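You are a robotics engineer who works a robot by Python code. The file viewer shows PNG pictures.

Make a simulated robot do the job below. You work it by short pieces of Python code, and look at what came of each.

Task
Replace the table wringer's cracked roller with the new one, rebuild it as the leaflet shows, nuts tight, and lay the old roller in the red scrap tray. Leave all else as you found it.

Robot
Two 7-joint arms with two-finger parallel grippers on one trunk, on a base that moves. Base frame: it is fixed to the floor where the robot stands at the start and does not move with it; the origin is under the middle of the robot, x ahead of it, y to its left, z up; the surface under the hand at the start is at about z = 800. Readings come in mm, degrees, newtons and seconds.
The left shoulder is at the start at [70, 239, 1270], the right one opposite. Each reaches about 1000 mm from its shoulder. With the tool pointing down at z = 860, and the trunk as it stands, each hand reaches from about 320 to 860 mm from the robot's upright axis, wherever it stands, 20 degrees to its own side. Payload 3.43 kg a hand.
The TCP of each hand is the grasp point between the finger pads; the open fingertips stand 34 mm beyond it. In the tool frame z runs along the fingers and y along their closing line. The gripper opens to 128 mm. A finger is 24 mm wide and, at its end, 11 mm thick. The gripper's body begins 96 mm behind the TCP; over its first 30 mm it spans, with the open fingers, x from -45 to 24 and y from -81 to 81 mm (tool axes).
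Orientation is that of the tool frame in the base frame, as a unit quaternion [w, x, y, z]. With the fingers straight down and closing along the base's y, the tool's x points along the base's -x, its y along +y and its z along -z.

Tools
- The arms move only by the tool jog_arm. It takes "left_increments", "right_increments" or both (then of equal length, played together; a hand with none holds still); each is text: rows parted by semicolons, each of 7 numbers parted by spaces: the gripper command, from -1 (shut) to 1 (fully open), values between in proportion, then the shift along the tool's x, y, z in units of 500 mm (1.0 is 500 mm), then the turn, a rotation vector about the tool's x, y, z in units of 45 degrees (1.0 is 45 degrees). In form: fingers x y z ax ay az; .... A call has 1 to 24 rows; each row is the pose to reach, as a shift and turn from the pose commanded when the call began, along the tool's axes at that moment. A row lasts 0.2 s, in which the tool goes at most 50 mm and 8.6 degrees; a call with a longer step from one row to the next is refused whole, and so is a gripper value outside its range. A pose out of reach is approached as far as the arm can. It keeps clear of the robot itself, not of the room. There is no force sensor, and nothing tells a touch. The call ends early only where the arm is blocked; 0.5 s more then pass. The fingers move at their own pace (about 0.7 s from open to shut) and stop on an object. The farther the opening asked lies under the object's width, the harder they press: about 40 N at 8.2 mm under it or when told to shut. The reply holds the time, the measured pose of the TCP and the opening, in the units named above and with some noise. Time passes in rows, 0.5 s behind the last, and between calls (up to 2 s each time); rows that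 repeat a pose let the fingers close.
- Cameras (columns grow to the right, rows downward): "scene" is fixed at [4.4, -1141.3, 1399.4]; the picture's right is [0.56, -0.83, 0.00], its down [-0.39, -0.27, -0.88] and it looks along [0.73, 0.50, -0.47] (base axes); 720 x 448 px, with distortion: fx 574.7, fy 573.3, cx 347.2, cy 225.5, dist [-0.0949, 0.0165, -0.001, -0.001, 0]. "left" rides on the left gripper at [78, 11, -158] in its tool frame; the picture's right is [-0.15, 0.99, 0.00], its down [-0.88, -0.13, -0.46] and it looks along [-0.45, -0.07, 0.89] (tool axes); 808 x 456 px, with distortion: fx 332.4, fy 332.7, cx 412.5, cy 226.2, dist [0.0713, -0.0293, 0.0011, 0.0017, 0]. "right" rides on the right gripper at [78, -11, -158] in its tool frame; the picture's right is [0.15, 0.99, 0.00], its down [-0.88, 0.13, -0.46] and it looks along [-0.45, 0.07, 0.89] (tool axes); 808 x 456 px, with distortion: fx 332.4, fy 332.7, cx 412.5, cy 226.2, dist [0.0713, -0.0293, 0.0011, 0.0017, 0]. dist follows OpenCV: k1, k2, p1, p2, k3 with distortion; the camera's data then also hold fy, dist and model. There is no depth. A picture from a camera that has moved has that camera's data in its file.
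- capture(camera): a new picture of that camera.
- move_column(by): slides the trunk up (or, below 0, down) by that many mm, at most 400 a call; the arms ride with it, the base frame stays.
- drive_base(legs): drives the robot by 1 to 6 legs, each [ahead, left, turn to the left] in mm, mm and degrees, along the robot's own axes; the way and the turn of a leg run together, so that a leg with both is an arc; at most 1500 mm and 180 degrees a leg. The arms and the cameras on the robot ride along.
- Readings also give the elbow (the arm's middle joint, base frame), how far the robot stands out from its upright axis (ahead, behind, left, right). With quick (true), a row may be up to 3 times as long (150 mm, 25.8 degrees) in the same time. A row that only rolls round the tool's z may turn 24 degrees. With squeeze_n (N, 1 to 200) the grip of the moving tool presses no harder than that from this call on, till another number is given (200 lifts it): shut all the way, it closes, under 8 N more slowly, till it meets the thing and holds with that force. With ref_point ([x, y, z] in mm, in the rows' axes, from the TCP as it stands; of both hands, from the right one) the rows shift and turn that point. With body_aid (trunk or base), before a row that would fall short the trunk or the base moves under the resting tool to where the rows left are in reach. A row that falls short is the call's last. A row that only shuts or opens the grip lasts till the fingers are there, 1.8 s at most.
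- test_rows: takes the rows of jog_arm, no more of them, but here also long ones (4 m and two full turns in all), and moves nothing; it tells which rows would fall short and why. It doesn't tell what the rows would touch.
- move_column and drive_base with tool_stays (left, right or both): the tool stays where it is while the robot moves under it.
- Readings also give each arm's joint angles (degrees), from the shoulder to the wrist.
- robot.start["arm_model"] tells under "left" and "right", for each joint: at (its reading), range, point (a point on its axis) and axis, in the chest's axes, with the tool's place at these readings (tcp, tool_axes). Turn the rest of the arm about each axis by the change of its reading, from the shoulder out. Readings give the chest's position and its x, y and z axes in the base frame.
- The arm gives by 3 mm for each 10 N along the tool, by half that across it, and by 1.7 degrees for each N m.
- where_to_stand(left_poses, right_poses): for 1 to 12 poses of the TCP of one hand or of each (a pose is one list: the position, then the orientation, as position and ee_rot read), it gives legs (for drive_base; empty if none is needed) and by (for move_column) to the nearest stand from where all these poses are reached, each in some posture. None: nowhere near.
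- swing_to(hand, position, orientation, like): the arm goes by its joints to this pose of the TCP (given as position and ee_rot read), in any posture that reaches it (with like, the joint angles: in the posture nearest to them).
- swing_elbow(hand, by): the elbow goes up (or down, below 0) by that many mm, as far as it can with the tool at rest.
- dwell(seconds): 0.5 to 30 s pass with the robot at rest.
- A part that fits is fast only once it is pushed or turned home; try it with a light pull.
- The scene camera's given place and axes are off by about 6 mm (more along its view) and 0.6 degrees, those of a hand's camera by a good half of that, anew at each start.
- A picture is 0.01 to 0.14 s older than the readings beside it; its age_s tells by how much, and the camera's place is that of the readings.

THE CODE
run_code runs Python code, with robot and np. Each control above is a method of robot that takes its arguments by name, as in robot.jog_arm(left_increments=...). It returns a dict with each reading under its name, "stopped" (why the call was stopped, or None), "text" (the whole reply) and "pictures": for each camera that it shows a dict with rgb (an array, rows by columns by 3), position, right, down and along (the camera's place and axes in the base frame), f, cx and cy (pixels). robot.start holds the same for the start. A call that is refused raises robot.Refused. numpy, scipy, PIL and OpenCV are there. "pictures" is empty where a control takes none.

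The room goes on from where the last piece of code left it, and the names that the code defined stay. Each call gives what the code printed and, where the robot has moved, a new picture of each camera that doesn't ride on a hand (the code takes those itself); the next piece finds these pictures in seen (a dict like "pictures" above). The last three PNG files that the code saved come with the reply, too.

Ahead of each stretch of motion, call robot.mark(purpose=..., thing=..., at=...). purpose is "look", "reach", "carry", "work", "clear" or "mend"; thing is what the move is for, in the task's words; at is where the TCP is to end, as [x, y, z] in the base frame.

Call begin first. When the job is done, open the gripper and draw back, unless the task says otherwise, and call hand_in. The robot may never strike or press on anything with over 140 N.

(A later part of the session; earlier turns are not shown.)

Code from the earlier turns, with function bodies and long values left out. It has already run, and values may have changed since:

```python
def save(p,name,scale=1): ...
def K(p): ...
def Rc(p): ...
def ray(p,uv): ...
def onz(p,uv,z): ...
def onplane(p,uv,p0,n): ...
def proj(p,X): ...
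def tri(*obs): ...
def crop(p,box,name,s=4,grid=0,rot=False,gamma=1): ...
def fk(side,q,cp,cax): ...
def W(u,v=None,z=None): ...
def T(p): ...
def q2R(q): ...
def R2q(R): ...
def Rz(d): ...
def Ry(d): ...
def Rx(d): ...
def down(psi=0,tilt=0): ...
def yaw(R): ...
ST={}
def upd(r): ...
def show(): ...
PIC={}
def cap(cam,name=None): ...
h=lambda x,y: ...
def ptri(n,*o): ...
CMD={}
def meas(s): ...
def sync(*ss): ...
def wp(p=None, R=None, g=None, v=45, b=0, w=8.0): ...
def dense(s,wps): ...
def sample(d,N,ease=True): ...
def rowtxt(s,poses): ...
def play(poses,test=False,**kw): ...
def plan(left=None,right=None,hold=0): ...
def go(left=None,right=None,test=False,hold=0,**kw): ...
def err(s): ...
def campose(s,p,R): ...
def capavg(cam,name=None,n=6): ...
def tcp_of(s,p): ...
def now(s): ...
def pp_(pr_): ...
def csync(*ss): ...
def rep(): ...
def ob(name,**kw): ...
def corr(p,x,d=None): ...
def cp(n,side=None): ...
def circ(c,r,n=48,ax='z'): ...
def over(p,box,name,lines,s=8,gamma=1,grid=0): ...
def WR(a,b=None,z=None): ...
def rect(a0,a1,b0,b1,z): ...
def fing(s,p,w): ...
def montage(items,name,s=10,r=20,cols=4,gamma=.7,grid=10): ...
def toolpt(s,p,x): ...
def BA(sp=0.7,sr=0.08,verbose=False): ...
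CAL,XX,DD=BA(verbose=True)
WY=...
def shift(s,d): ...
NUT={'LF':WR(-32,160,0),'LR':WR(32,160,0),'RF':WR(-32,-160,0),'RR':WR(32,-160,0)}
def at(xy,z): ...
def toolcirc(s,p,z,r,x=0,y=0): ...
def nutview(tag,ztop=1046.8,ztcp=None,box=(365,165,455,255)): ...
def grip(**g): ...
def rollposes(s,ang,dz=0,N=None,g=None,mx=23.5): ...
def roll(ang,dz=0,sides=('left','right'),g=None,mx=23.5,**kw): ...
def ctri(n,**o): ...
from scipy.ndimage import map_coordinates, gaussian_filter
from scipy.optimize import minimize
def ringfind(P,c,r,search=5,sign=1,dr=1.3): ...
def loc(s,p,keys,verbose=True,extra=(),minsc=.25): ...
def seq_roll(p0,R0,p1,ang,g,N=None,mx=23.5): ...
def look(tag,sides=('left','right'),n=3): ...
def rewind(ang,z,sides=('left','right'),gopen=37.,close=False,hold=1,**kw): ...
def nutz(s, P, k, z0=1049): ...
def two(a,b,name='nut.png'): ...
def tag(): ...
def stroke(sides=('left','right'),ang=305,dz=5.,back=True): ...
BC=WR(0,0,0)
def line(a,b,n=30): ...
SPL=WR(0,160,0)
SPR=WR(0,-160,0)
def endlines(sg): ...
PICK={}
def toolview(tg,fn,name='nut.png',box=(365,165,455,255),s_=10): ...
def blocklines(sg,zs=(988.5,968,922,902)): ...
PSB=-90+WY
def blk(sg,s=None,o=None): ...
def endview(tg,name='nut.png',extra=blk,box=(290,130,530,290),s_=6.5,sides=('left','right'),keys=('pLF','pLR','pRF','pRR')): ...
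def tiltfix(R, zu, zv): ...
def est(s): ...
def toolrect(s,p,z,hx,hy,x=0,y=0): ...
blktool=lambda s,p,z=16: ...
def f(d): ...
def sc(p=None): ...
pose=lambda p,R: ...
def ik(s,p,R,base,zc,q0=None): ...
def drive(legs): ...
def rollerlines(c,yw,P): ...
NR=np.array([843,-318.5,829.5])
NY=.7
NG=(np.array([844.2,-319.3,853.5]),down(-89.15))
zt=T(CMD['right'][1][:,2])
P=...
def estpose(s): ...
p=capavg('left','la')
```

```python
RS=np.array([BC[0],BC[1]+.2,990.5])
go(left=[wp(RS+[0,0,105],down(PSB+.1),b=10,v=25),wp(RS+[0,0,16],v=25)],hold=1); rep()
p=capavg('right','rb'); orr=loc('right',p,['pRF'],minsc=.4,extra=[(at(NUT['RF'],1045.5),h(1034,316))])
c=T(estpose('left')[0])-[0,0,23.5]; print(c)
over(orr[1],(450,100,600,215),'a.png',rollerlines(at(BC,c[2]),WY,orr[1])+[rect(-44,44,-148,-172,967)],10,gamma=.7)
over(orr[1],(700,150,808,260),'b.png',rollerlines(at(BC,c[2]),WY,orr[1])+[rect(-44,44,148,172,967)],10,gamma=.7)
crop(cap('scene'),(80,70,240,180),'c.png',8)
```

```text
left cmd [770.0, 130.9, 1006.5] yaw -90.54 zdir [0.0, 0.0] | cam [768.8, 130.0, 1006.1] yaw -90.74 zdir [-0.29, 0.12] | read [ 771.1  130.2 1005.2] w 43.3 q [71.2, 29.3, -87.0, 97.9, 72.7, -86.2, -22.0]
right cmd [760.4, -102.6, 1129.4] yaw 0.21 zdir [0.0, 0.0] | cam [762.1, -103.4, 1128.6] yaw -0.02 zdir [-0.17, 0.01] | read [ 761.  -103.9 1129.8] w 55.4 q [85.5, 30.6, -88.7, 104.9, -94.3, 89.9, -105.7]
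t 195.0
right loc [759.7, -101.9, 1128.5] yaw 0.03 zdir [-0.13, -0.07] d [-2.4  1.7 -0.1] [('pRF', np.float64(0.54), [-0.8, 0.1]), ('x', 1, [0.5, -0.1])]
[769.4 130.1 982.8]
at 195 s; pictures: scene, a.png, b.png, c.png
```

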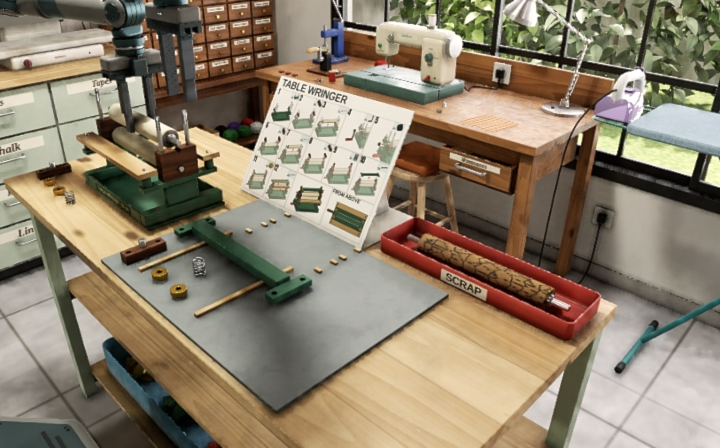

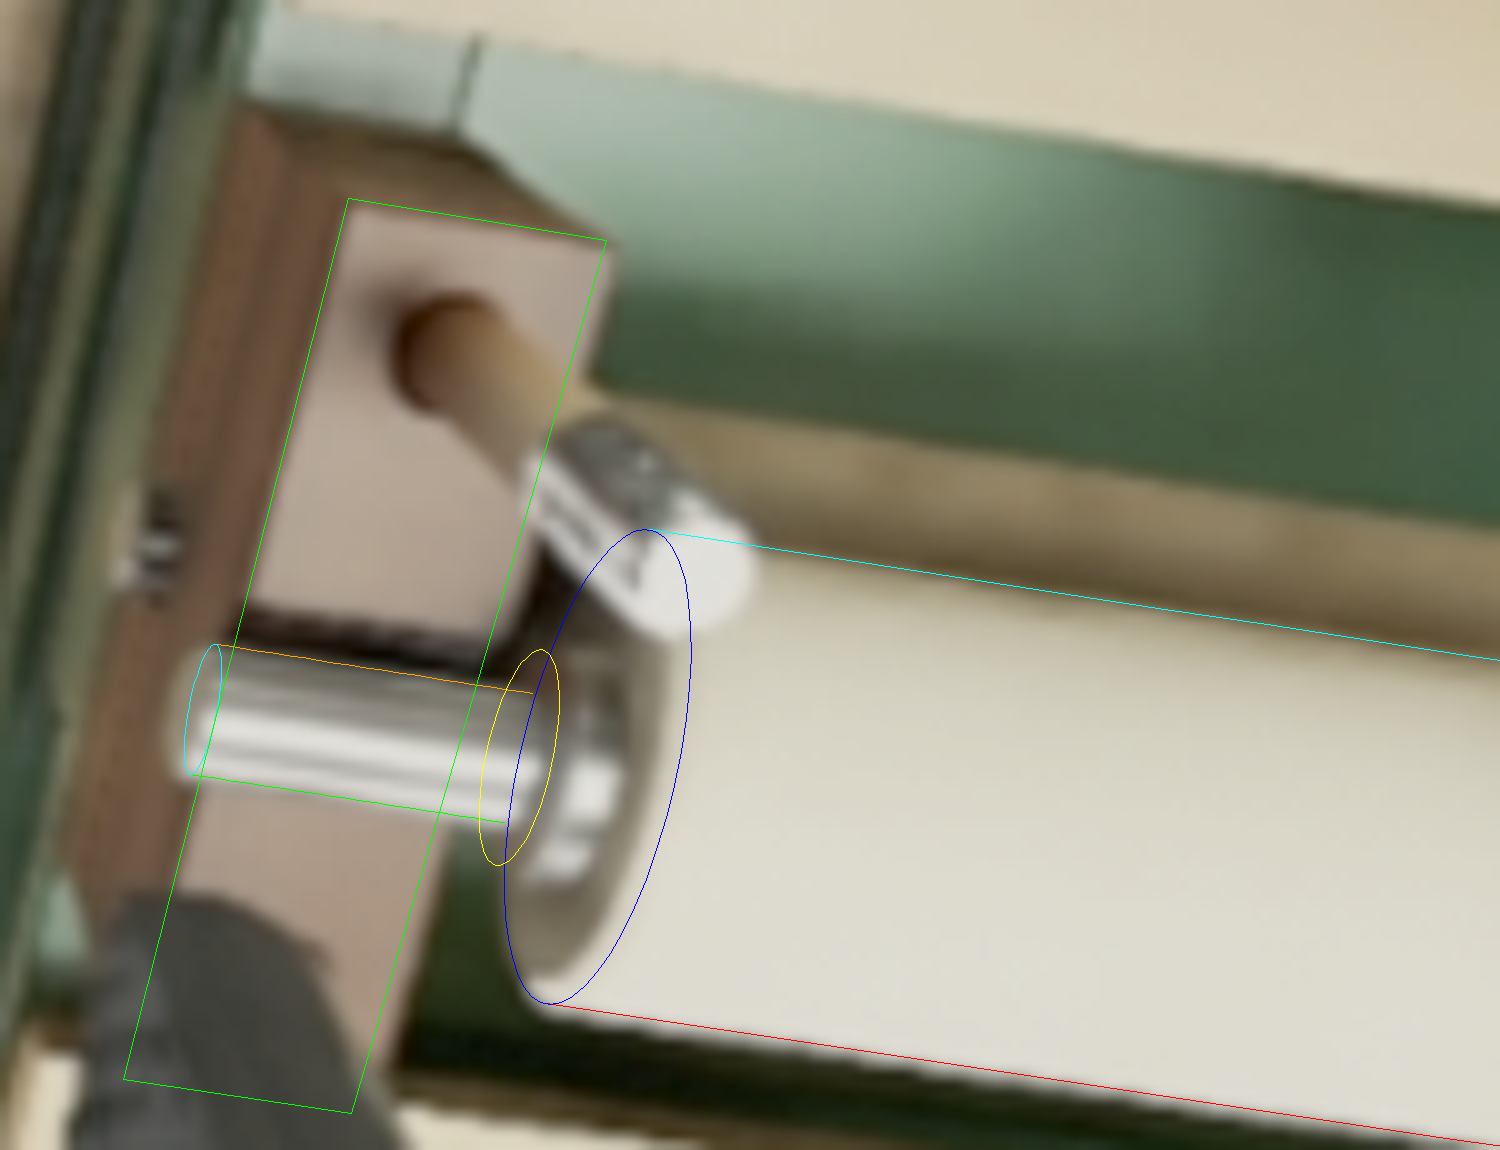

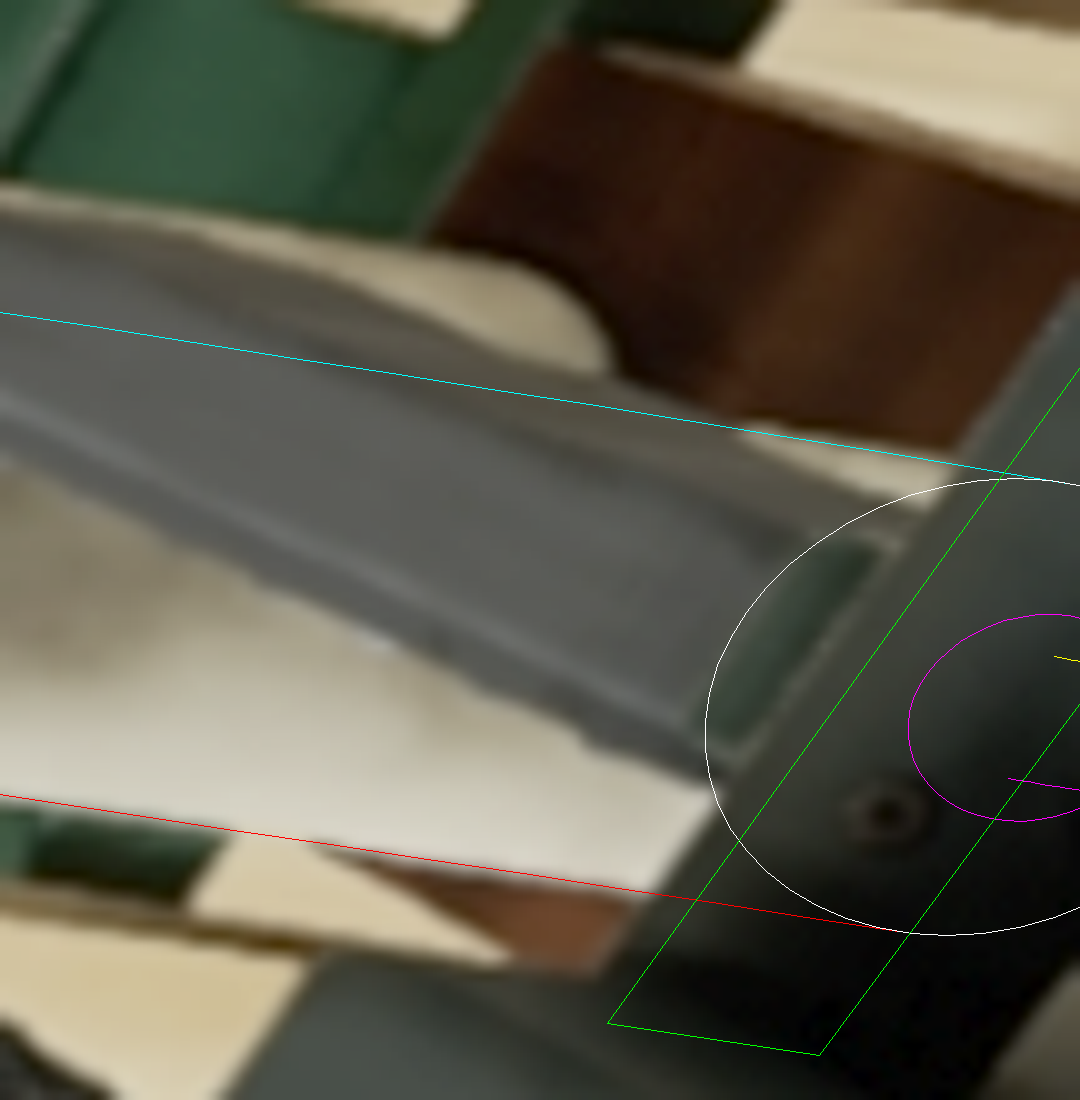

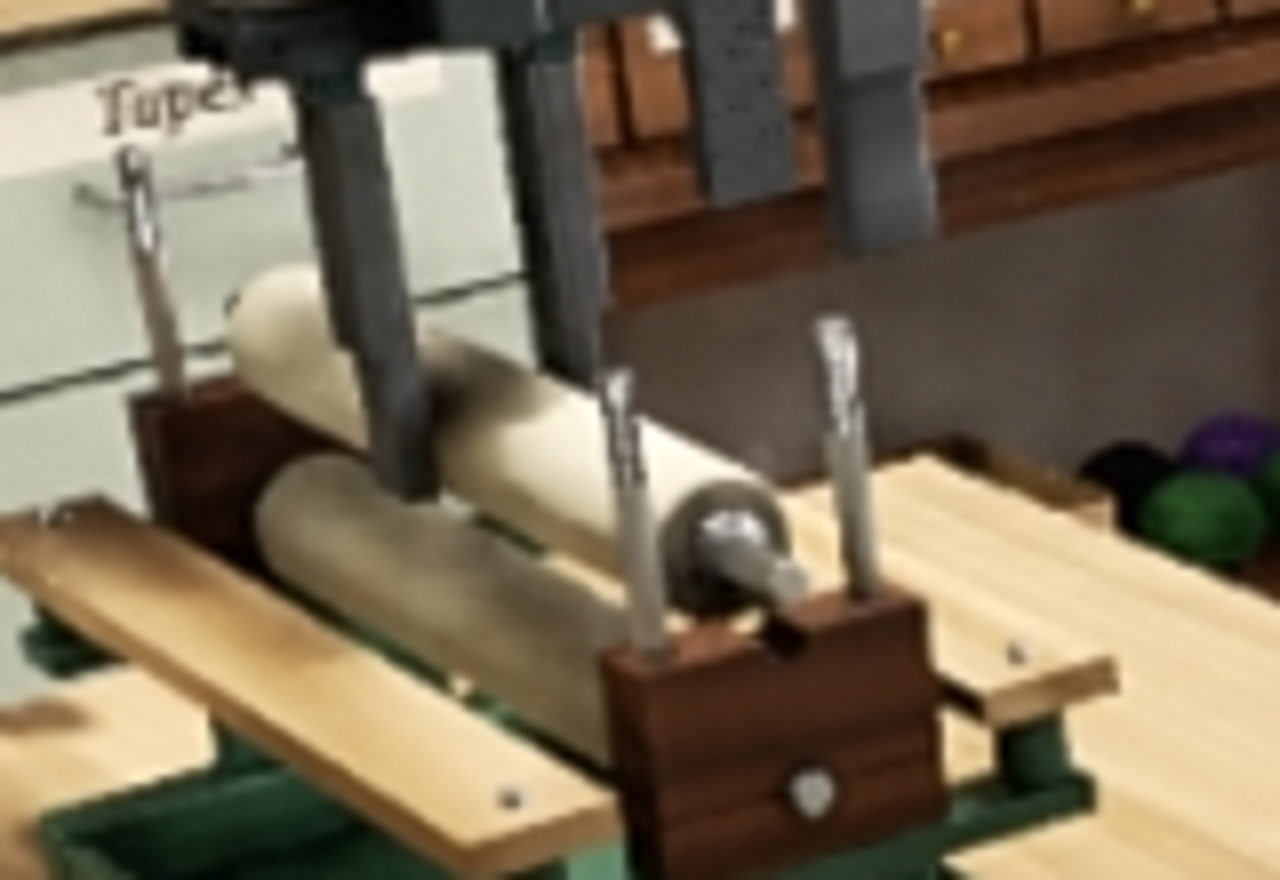

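```python
RS=np.array([BC[0]+.3,BC[1]+1.8,990.5])
go(left=[wp(RS+[0,0,11],v=5),wp(RS+[0,0,-2.5],v=5)],hold=1); rep()
def rollcheck(tg,z=967):
    p=capavg('right','r'+tg); orr=loc('right',p,['pRF'],minsc=.4,extra=[(at(NUT['RF'],1045.5),h(1034,316))])
    return over(orr[1],(450,100,560,215),'/tmp/_t.jpg',rollerlines(at(BC,z),WY,orr[1])+[rect(-44,44,-148,-172,967)],8,gamma=.7)
i1=rollcheck('c')
robot.mark(purpose='clear',thing='new roller',at=W(770,132,1100).tolist())
grip(left=62); rep()
i2=rollcheck('d'); two(i1,i2,'a.png')
crop(cap('scene'),(80,70,240,180),'c.png',8)
```

```text
left cmd [770.3, 132.5, 988.0] yaw -90.54 zdir [0.0, 0.0] | cam [769.4, 130.9, 988.7] yaw -90.62 zdir [-0.3, -0.05] | read [769.9 133.1 987.8] w 43.3 q [69.8, 29.2, -87.5, 97.0, 71.4, -84.8, -22.6]
right cmd [760.4, -102.6, 1129.4] yaw 0.21 zdir [0.0, 0.0] | cam [762.0, -103.3, 1128.6] yaw -0.02 zdir [-0.17, 0.01] | read [ 760.9 -103.8 1129.9] w 55.4 q [85.5, 30.6, -88.7, 104.8, -94.3, 89.9, -105.7]
t 196.3
right loc [759.7, -101.9, 1128.7] yaw 0.03 zdir [-0.14, -0.07] d [-2.4  1.5  0.1] [('pRF', np.float64(0.55), [-0.8, 0.1]), ('x', 1, [0.5, -0.1])]
left cmd [770.3, 132.5, 988.0] yaw -90.54 zdir [0.0, 0.0] | cam [769.4, 130.9, 988.8] yaw -90.61 zdir [-0.34, -0.07] | read [769.9 133.1 987.7] w 62.5 q [69.8, 29.2, -87.4, 96.8, 71.5, -84.8, -22.7]
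right cmd [760.4, -102.6, 1129.4] yaw 0.21 zdir [0.0, 0.0] | cam [761.8, -103.4, 1128.5] yaw -0.02 zdir [-0.16, 0.01] | read [ 760.8 -103.9 1129.7] w 55.4 q [85.4, 30.6, -88.7, 104.7, -94.3, 89.9, -105.8]
t 197.1
right loc [759.6, -102.1, 1129.1] yaw 0.03 zdir [-0.14, -0.06] d [-2.3  1.5  0.6] [('pRF', np.float64(0.53), [-0.8, 0.0]), ('x', 1, [0.5, -0.0])]
at 197 s; pictures: scene, a.png, c.png
```

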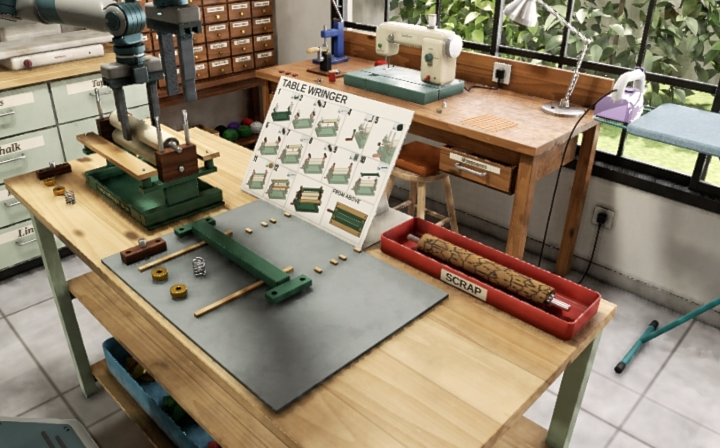

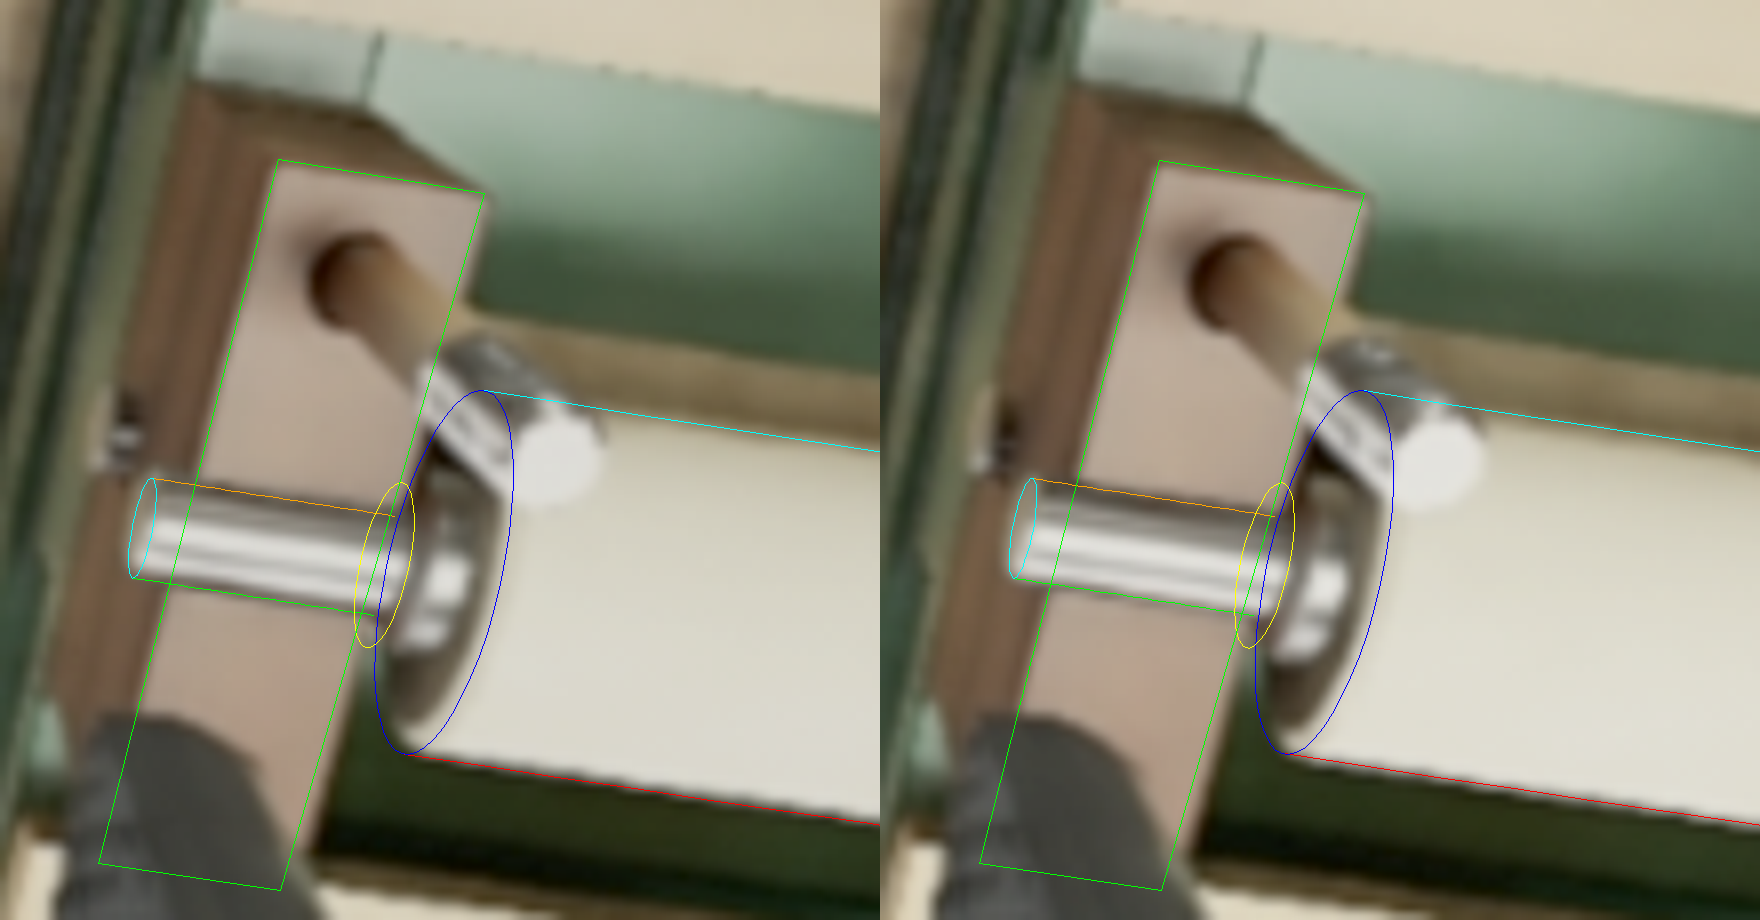

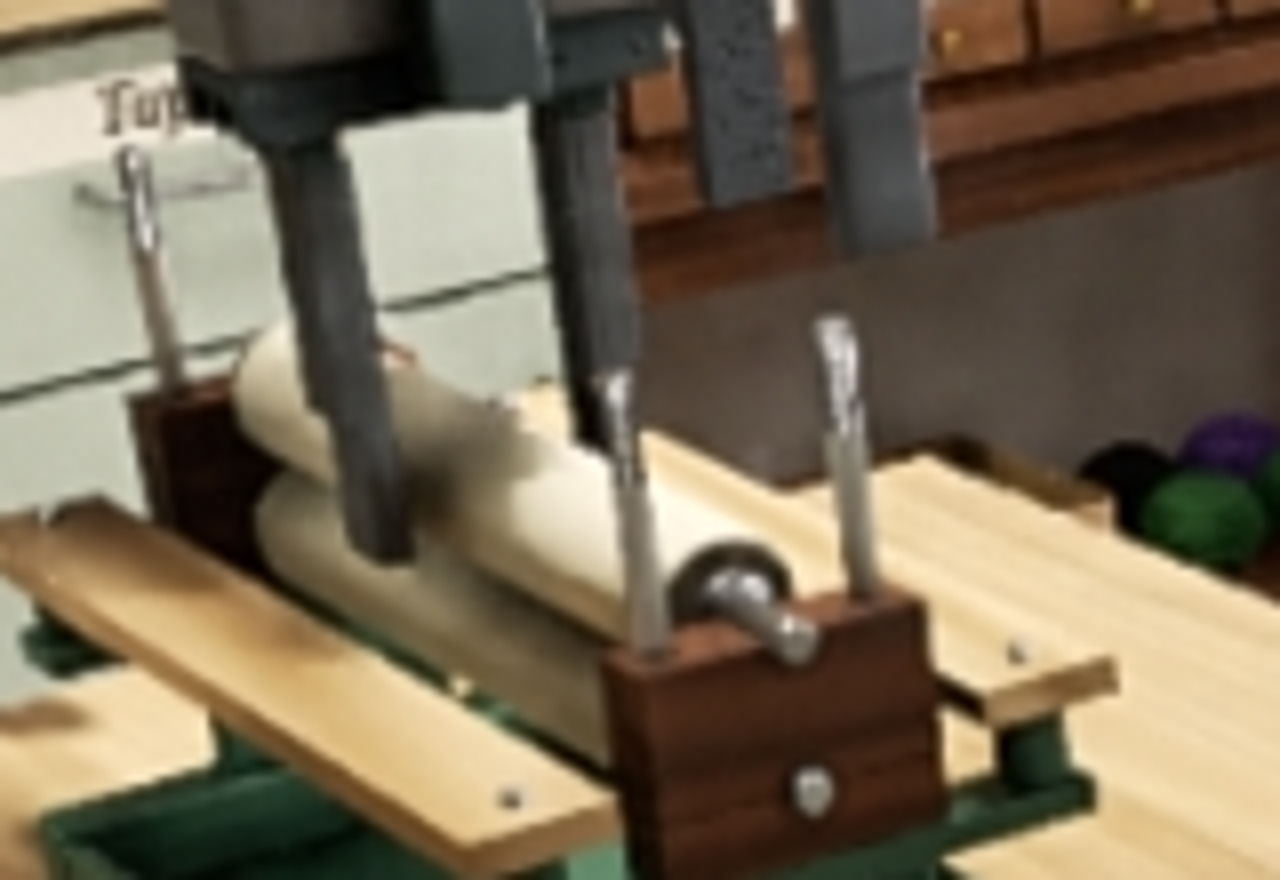

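```python
shift('right',(-.5,.6,-.5)); shift('left',(-.5,-.5,.3))
GB={'left':(np.array([636,437.4,837.6]),down(-90.35)),'right':(np.array([610.2,-144.6,845.5]),tiltfix(down(-90.75),.15,.1))}
robot.mark(purpose='reach',thing='upper bearing blocks',at=W(GB['left'][0]).tolist())
P=plan(left=[wp((770,135,1100),b=40),wp((650,400,1105),g=95,b=90),wp(GB['left'][0]+[0,0,90],GB['left'][1],g=104,b=20),wp(GB['left'][0]+[0,0,28],v=25)],
       right=[wp((625,-140,1100),down(-55),g=90,b=70),wp(GB['right'][0]+[0,0,90],GB['right'][1],g=104,b=20),wp(GB['right'][0]+[0,0,28],v=25)],hold=1)
play(P,test=True); play(P); rep()
def toolpos(s,p,uv,z):
    # where a picture point lies in the tool's x,y at tool depth z
    t,R=tcp_of(s,p); X=onplane(corr(p,CAL[s[0]]),uv,t+R[:,2]*z,R[:,2]); return R.T@(X-t)
def darkdisc(P,c,r,search=6):
    g=np.log(P['rgb'].astype(float).mean(2)+10)
    a,o=proj(P,W(circ(c,r-.8,32)[:-1])),proj(P,W(circ(c,r+.8,32)[:-1]))
    S=lambda q,d: map_coordinates(g,[q[:,1]+d[1],q[:,0]+d[0]],order=1,mode='nearest')
    sc_=lambda d: np.mean(np.tanh((S(a,d)-S(o,d))*2))
    d=min([(x,y) for x in np.arange(-search,search+.1,.5) for y in np.arange(-search,search+.1,.5)],key=sc_)
    r_=minimize(sc_,d,method='Nelder-Mead',options=dict(xatol=.02,initial_simplex=np.array(d)+np.array([[0,0],[.4,0],[0,.4]])))
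    return proj(P,W(c))+r_.x,-r_.fun
def blockintool(s,p,z):
    t,R=tcp_of(s,p); P=corr(p,CAL[s[0]]); H=[];scs=[]
    for y in(-32,32):
        uv,sc_=darkdisc(P,T(t+R@np.array([0,y,z])),5.8); H.append(toolpos(s,p,uv,z)); scs.append(round(float(sc_),2))
    c=(H[0]+H[1])/2; d=H[1]-H[0]
    return c,np.degrees(np.arctan2(-d[0],d[1])),np.linalg.norm(d),scs
for s in('left','right'):
    print(s,'ref up',blockintool(s,PIC[s[0]+'R'],15.6 if s=='left' else 16.6),'set',blockintool(s,PIC[s[0]+'S'],13.8 if s=='left' else 15))
toolview('e',lambda s,p:blktool(s,p,44),box=(310,130,515,240),s_=4.5)
for s in('left','right'): print(s,blockintool(s,PIC[s[0]+'e'],44))
```

```text
17 rows: every row is in reach
left cmd [636.0, 437.4, 865.6] yaw -90.35 zdir [0.0, 0.0] | cam [637.5, 437.9, 866.8] yaw -90.58 zdir [-0.14, 0.36] | read [637.4 438.4 865. ] w 104.1 q [54.2, 65.1, -92.2, 104.7, 63.9, -61.4, -44.0]
right cmd [610.2, -144.6, 873.5] yaw -90.75 zdir [-0.15, -0.1] | cam [610.7, -145.3, 873.7] yaw -91.11 zdir [-0.38, 0.09] | read [ 611.5 -144.6  873.7] w 104.1 q [55.9, 37.9, -95.9, 115.3, -126.3, 78.7, -6.3]
t 201.7
left ref up (array([-1.8,  0.9, 15.6]), np.float64(1.422906580231406), np.float64(64.21664058375549), [0.53, 0.36]) set (array([-0.3,  0.2, 13.8]), np.float64(-0.839452282349991), np.float64(64.58001324424144), [0.45, 0.6])
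right ref up (array([ 0.4,  0.9, 16.6]), np.float64(0.00917272429927001), np.float64(64.35061948464016), [0.7, 0.7]) set (array([-0.,  0., 15.]), np.float64(-0.2564595567107666), np.float64(64.14218206300725), [0.74, 0.89])
left (array([-0.6,  0.2, 44. ]), np.float64(-0.2572127392290092), np.float64(63.00894613531761), [0.64, 0.96])
right (array([ 2.1,  0.4, 44. ]), np.float64(-0.36581853061440317), np.float64(63.812810553209815), [0.82, 0.88])
at 202 s; pictures: scene, nut.png
```

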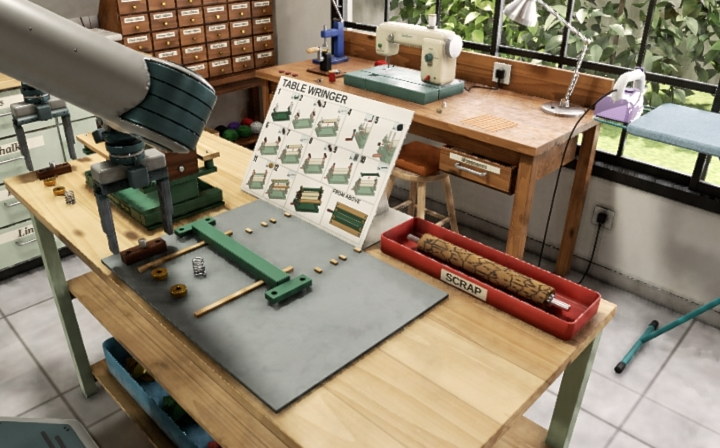

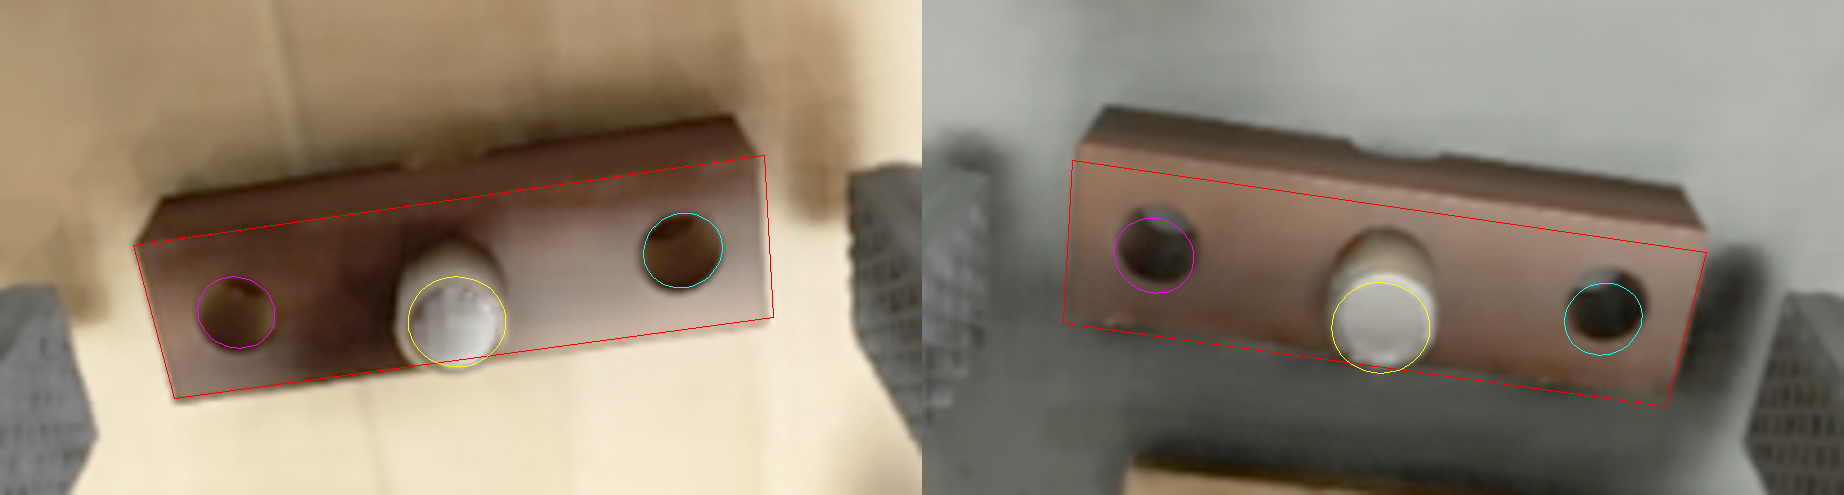

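```python
go(left=[wp(GB['left'][0]+[0,-.3,-.5],v=12,g=100)],right=[wp(GB['right'][0]+[.3,1.7,0],v=12,g=100)],hold=1)
grip(left=0,right=0); rep()
robot.mark(purpose='carry',thing='upper bearing blocks',at=W(at(SPL,1004)).tolist())
UP={'left':(at(SPL+[-.3,-.2,0],1091),down(-90.3)),'right':(at(SPR+[.5,0,0],1091),tiltfix(down(-90.65),.1,.15))}
P=plan(left=[wp(GB['left'][0]+[0,0,25],v=14,b=5),wp((645,425,1112),b=70),wp(UP['left'][0]+[0,0,21],UP['left'][1],b=12),wp(UP['left'][0],v=10)],
       right=[wp(GB['right'][0]+[0,1.7,25],v=14,b=5),wp((615,-140,1112),b=70),wp(UP['right'][0]+[0,0,21],UP['right'][1],b=12),wp(UP['right'][0],v=10)],hold=1)
play(P,test=True); play(P); rep()
o=endview('f','b.png',box=(280,110,540,290),s_=5)
for s in o:
    print(s,'ref',pp_(PICK['blockup'][s][1]),'seated',pp_(PICK['block'][s][1]),blockintool(s,PIC[s[0]+'f'],16))
    a,b=PIC[s[0]+'R']['rgb'],PIC[s[0]+'f']['rgb']
    two(crop(a,(330,165,500,250),'/tmp/_t.jpg',5.5,gamma=.55,grid=10),crop(b,(330,165,500,250),'/tmp/_t.jpg',5.5,gamma=.55,grid=10),s[0]+'.png')
```

```text
left cmd [636.0, 437.1, 837.1] yaw -90.35 zdir [0.0, 0.0] | cam [638.3, 439.3, 839.2] yaw -90.60 zdir [-0.51, 0.11] | read [639.1 440.  836.2] w 86.9 q [52.0, 63.0, -92.6, 100.5, 63.5, -58.6, -45.3]
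right cmd [610.5, -142.9, 845.5] yaw -90.75 zdir [-0.15, -0.1] | cam [610.8, -144.1, 845.3] yaw -91.16 zdir [-0.29, 0.2] | read [ 611.5 -143.3  845.7] w 86.9 q [54.1, 36.8, -97.1, 111.6, -128.3, 75.8, -7.2]
t 204.2
15 rows: every row is in reach
left cmd [771.5, 290.5, 1091.0] yaw -90.30 zdir [0.0, 0.0] | cam [772.2, 290.3, 1091.9] yaw -90.65 zdir [-0.28, 0.05] | read [ 772.3  289.7 1089.8] w 86.9 q [77.8, 48.1, -83.1, 103.9, 81.4, -89.8, -35.4]
right cmd [768.7, -29.2, 1091.0] yaw -90.65 zdir [-0.1, -0.15] | cam [768.0, -29.4, 1091.5] yaw -91.07 zdir [-0.27, 0.15] | read [ 768.7  -29.3 1090.5] w 86.9 q [78.7, 20.7, -84.5, 97.2, -100.3, 92.7, -13.1]
t 207.8
left loc [772.8, 290.2, 1091.1] yaw -90.68 zdir [-0.26, 0.05] d [ 0.6 -0.  -0.8] [('pLF', np.float64(0.67), [0.0, -0.1]), ('pLR', np.float64(0.57), [-0.0, 0.1])]
right loc [768.8, -29.7, 1091.5] yaw -91.06 zdir [-0.26, 0.15] d [ 0.8 -0.3 -0.1] [('pRF', np.float64(0.55), [0.0, 0.0])]
left ref [772.3, 290.2, 1094.5] yaw -90.33 zdir [-0.25, -0.15] seated [771.4, 290.2, 1004.1] yaw -90.49 zdir [-0.06, -0.11] (array([-3.3,  1.2, 16. ]), np.float64(0.0667995376859593), np.float64(65.68005682092357), [0.59, 0.36])
right ref [768.7, -29.1, 1093.4] yaw -90.98 zdir [-0.36, -0.14] seated [768.9, -29.7, 1005.1] yaw -90.97 zdir [-0.31, -0.1] (array([-1. ,  0.7, 16. ]), np.float64(-0.028843171246218068), np.float64(64.08023834129054), [0.68, 0.71])
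at 208 s; pictures: scene, b.png, l.png, r.png
```

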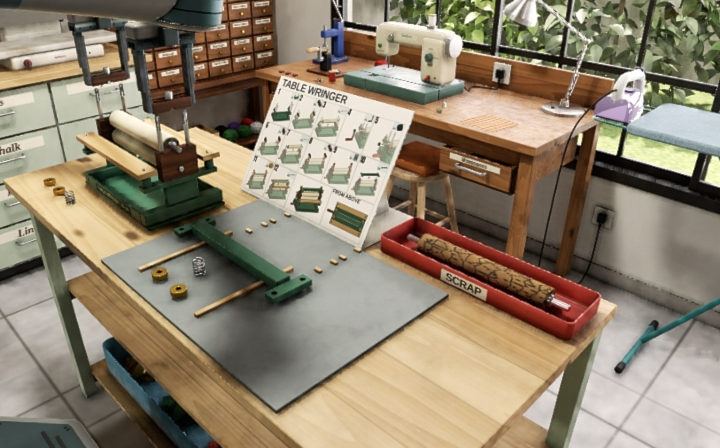

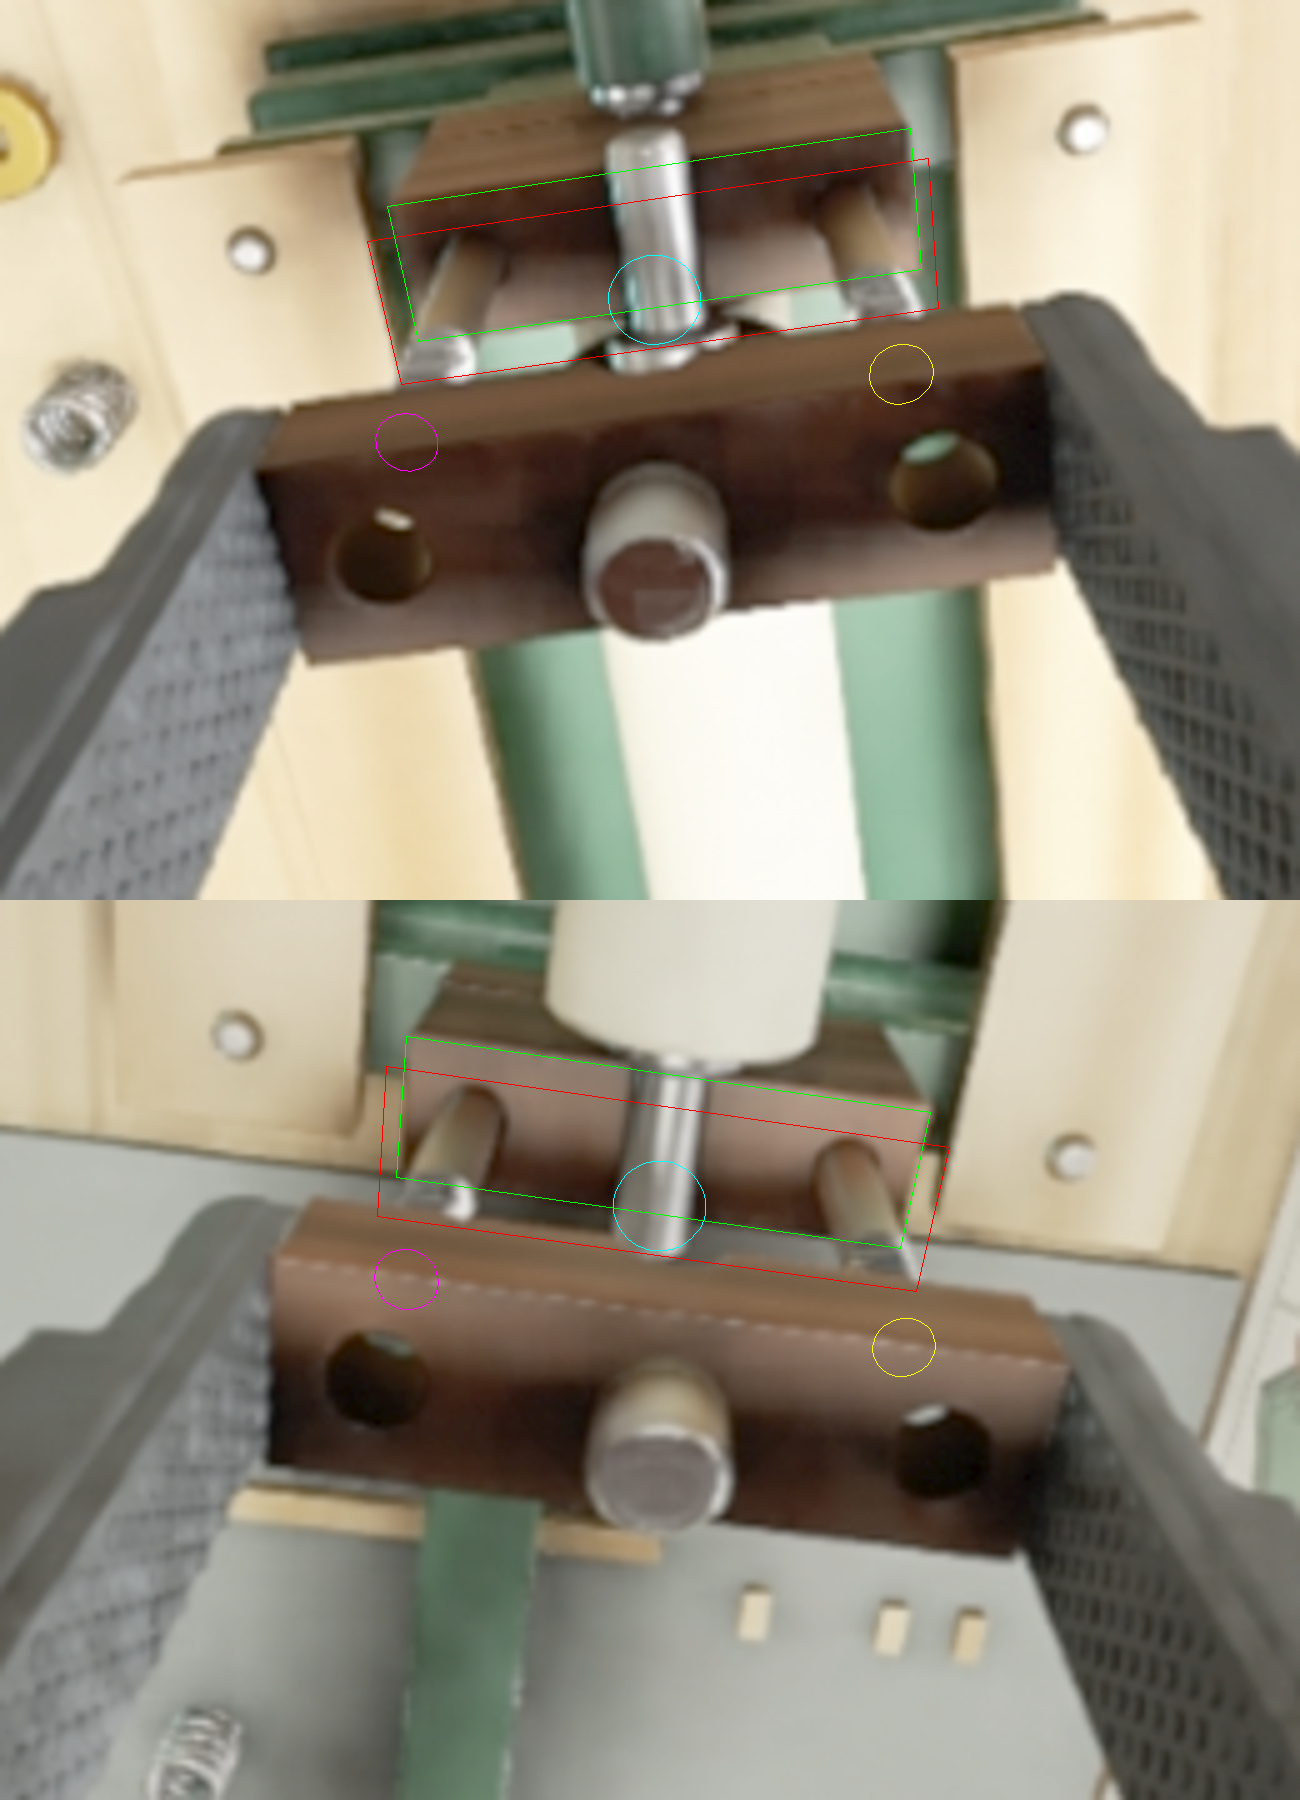

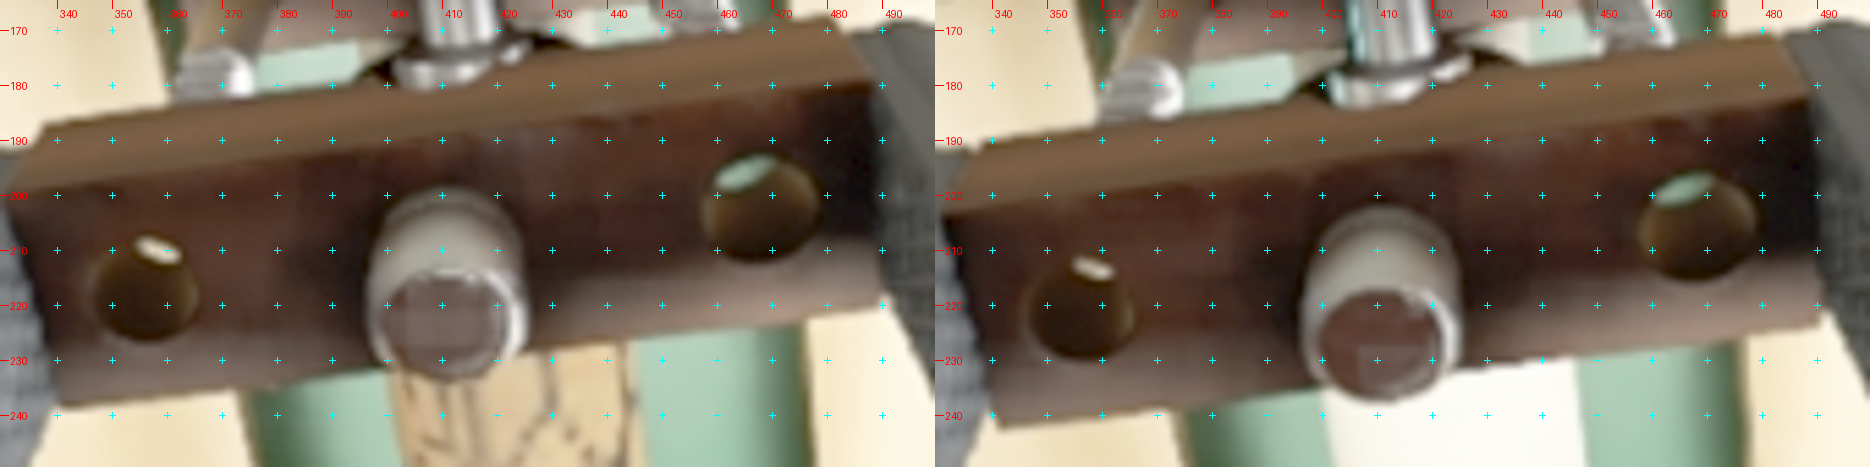

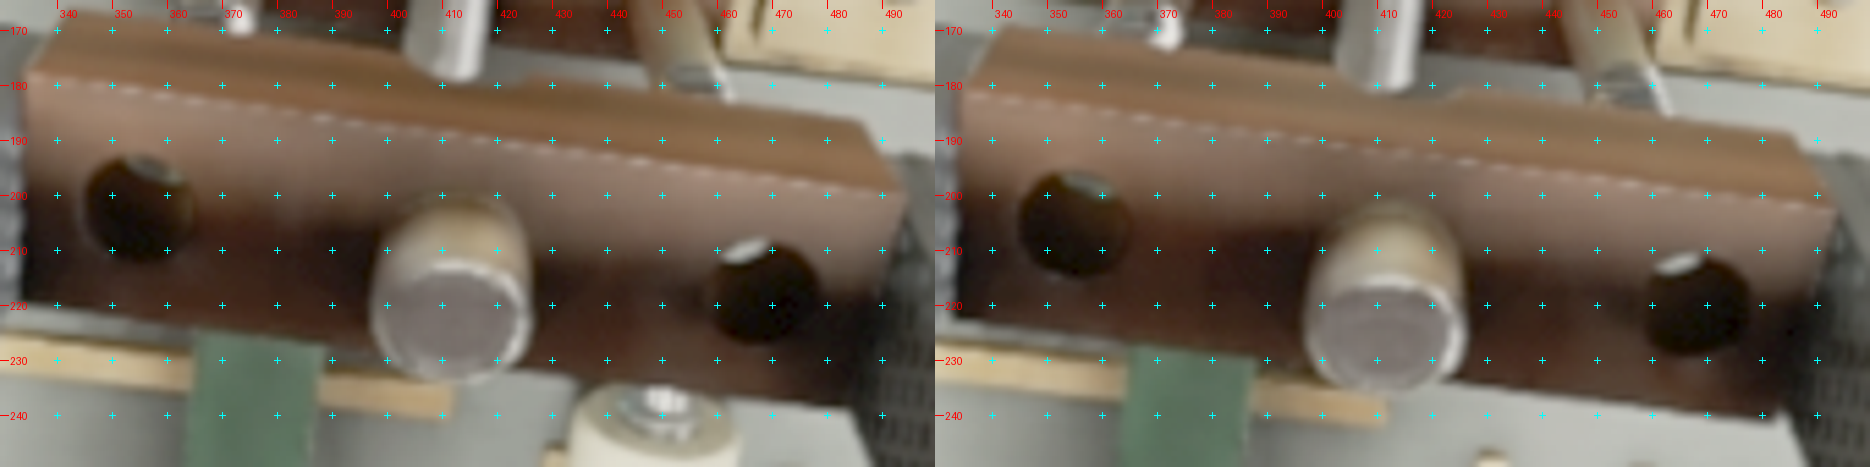

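```python
IN={'left':(UP['left'][0]+[-1.1,2.1,0],down(-90.1)),'right':(UP['right'][0]+[0,1.5,0],tiltfix(down(-90.55),.1,.15))}
go(left=[wp(IN['left'][0]+[0,0,-4],IN['left'][1],v=3),wp(IN['left'][0]+[0,0,-16],v=4)],right=[wp(IN['right'][0]+[0,0,-4],IN['right'][1],v=3),wp(IN['right'][0]+[0,0,-16],v=4)],hold=1); rep()
o=endview('g','b.png',box=(280,110,540,290),s_=5)
```

```text
left cmd [770.4, 292.6, 1075.0] yaw -90.10 zdir [0.0, 0.0] | cam [770.9, 290.3, 1076.5] yaw -90.61 zdir [-0.25, 0.0] | read [ 773.2  293.2 1074.6] w 86.9 q [76.4, 48.1, -83.5, 103.3, 80.2, -88.5, -35.9]
right cmd [768.7, -27.7, 1075.0] yaw -90.55 zdir [-0.1, -0.15] | cam [769.9, -29.4, 1075.2] yaw -91.13 zdir [-0.27, 0.13] | read [ 769.5  -30.3 1075.6] w 86.9 q [77.5, 20.5, -85.2, 96.6, -101.5, 91.5, -13.5]
t 209.5
left loc [772.2, 292.4, 1075.5] yaw -90.64 zdir [-0.22, 0.03] d [ 1.2  2.1 -1. ] [('pLF', np.float64(0.65), [0.0, -0.2]), ('pLR', np.float64(0.63), [0.0, 0.1])]
right loc [769.0, -29.0, 1075.3] yaw -91.14 zdir [-0.28, 0.14] d [-0.9  0.4  0.1] [('pRF', np.float64(0.59), [-0.0, -0.0])]
at 209 s; pictures: scene, b.png
```

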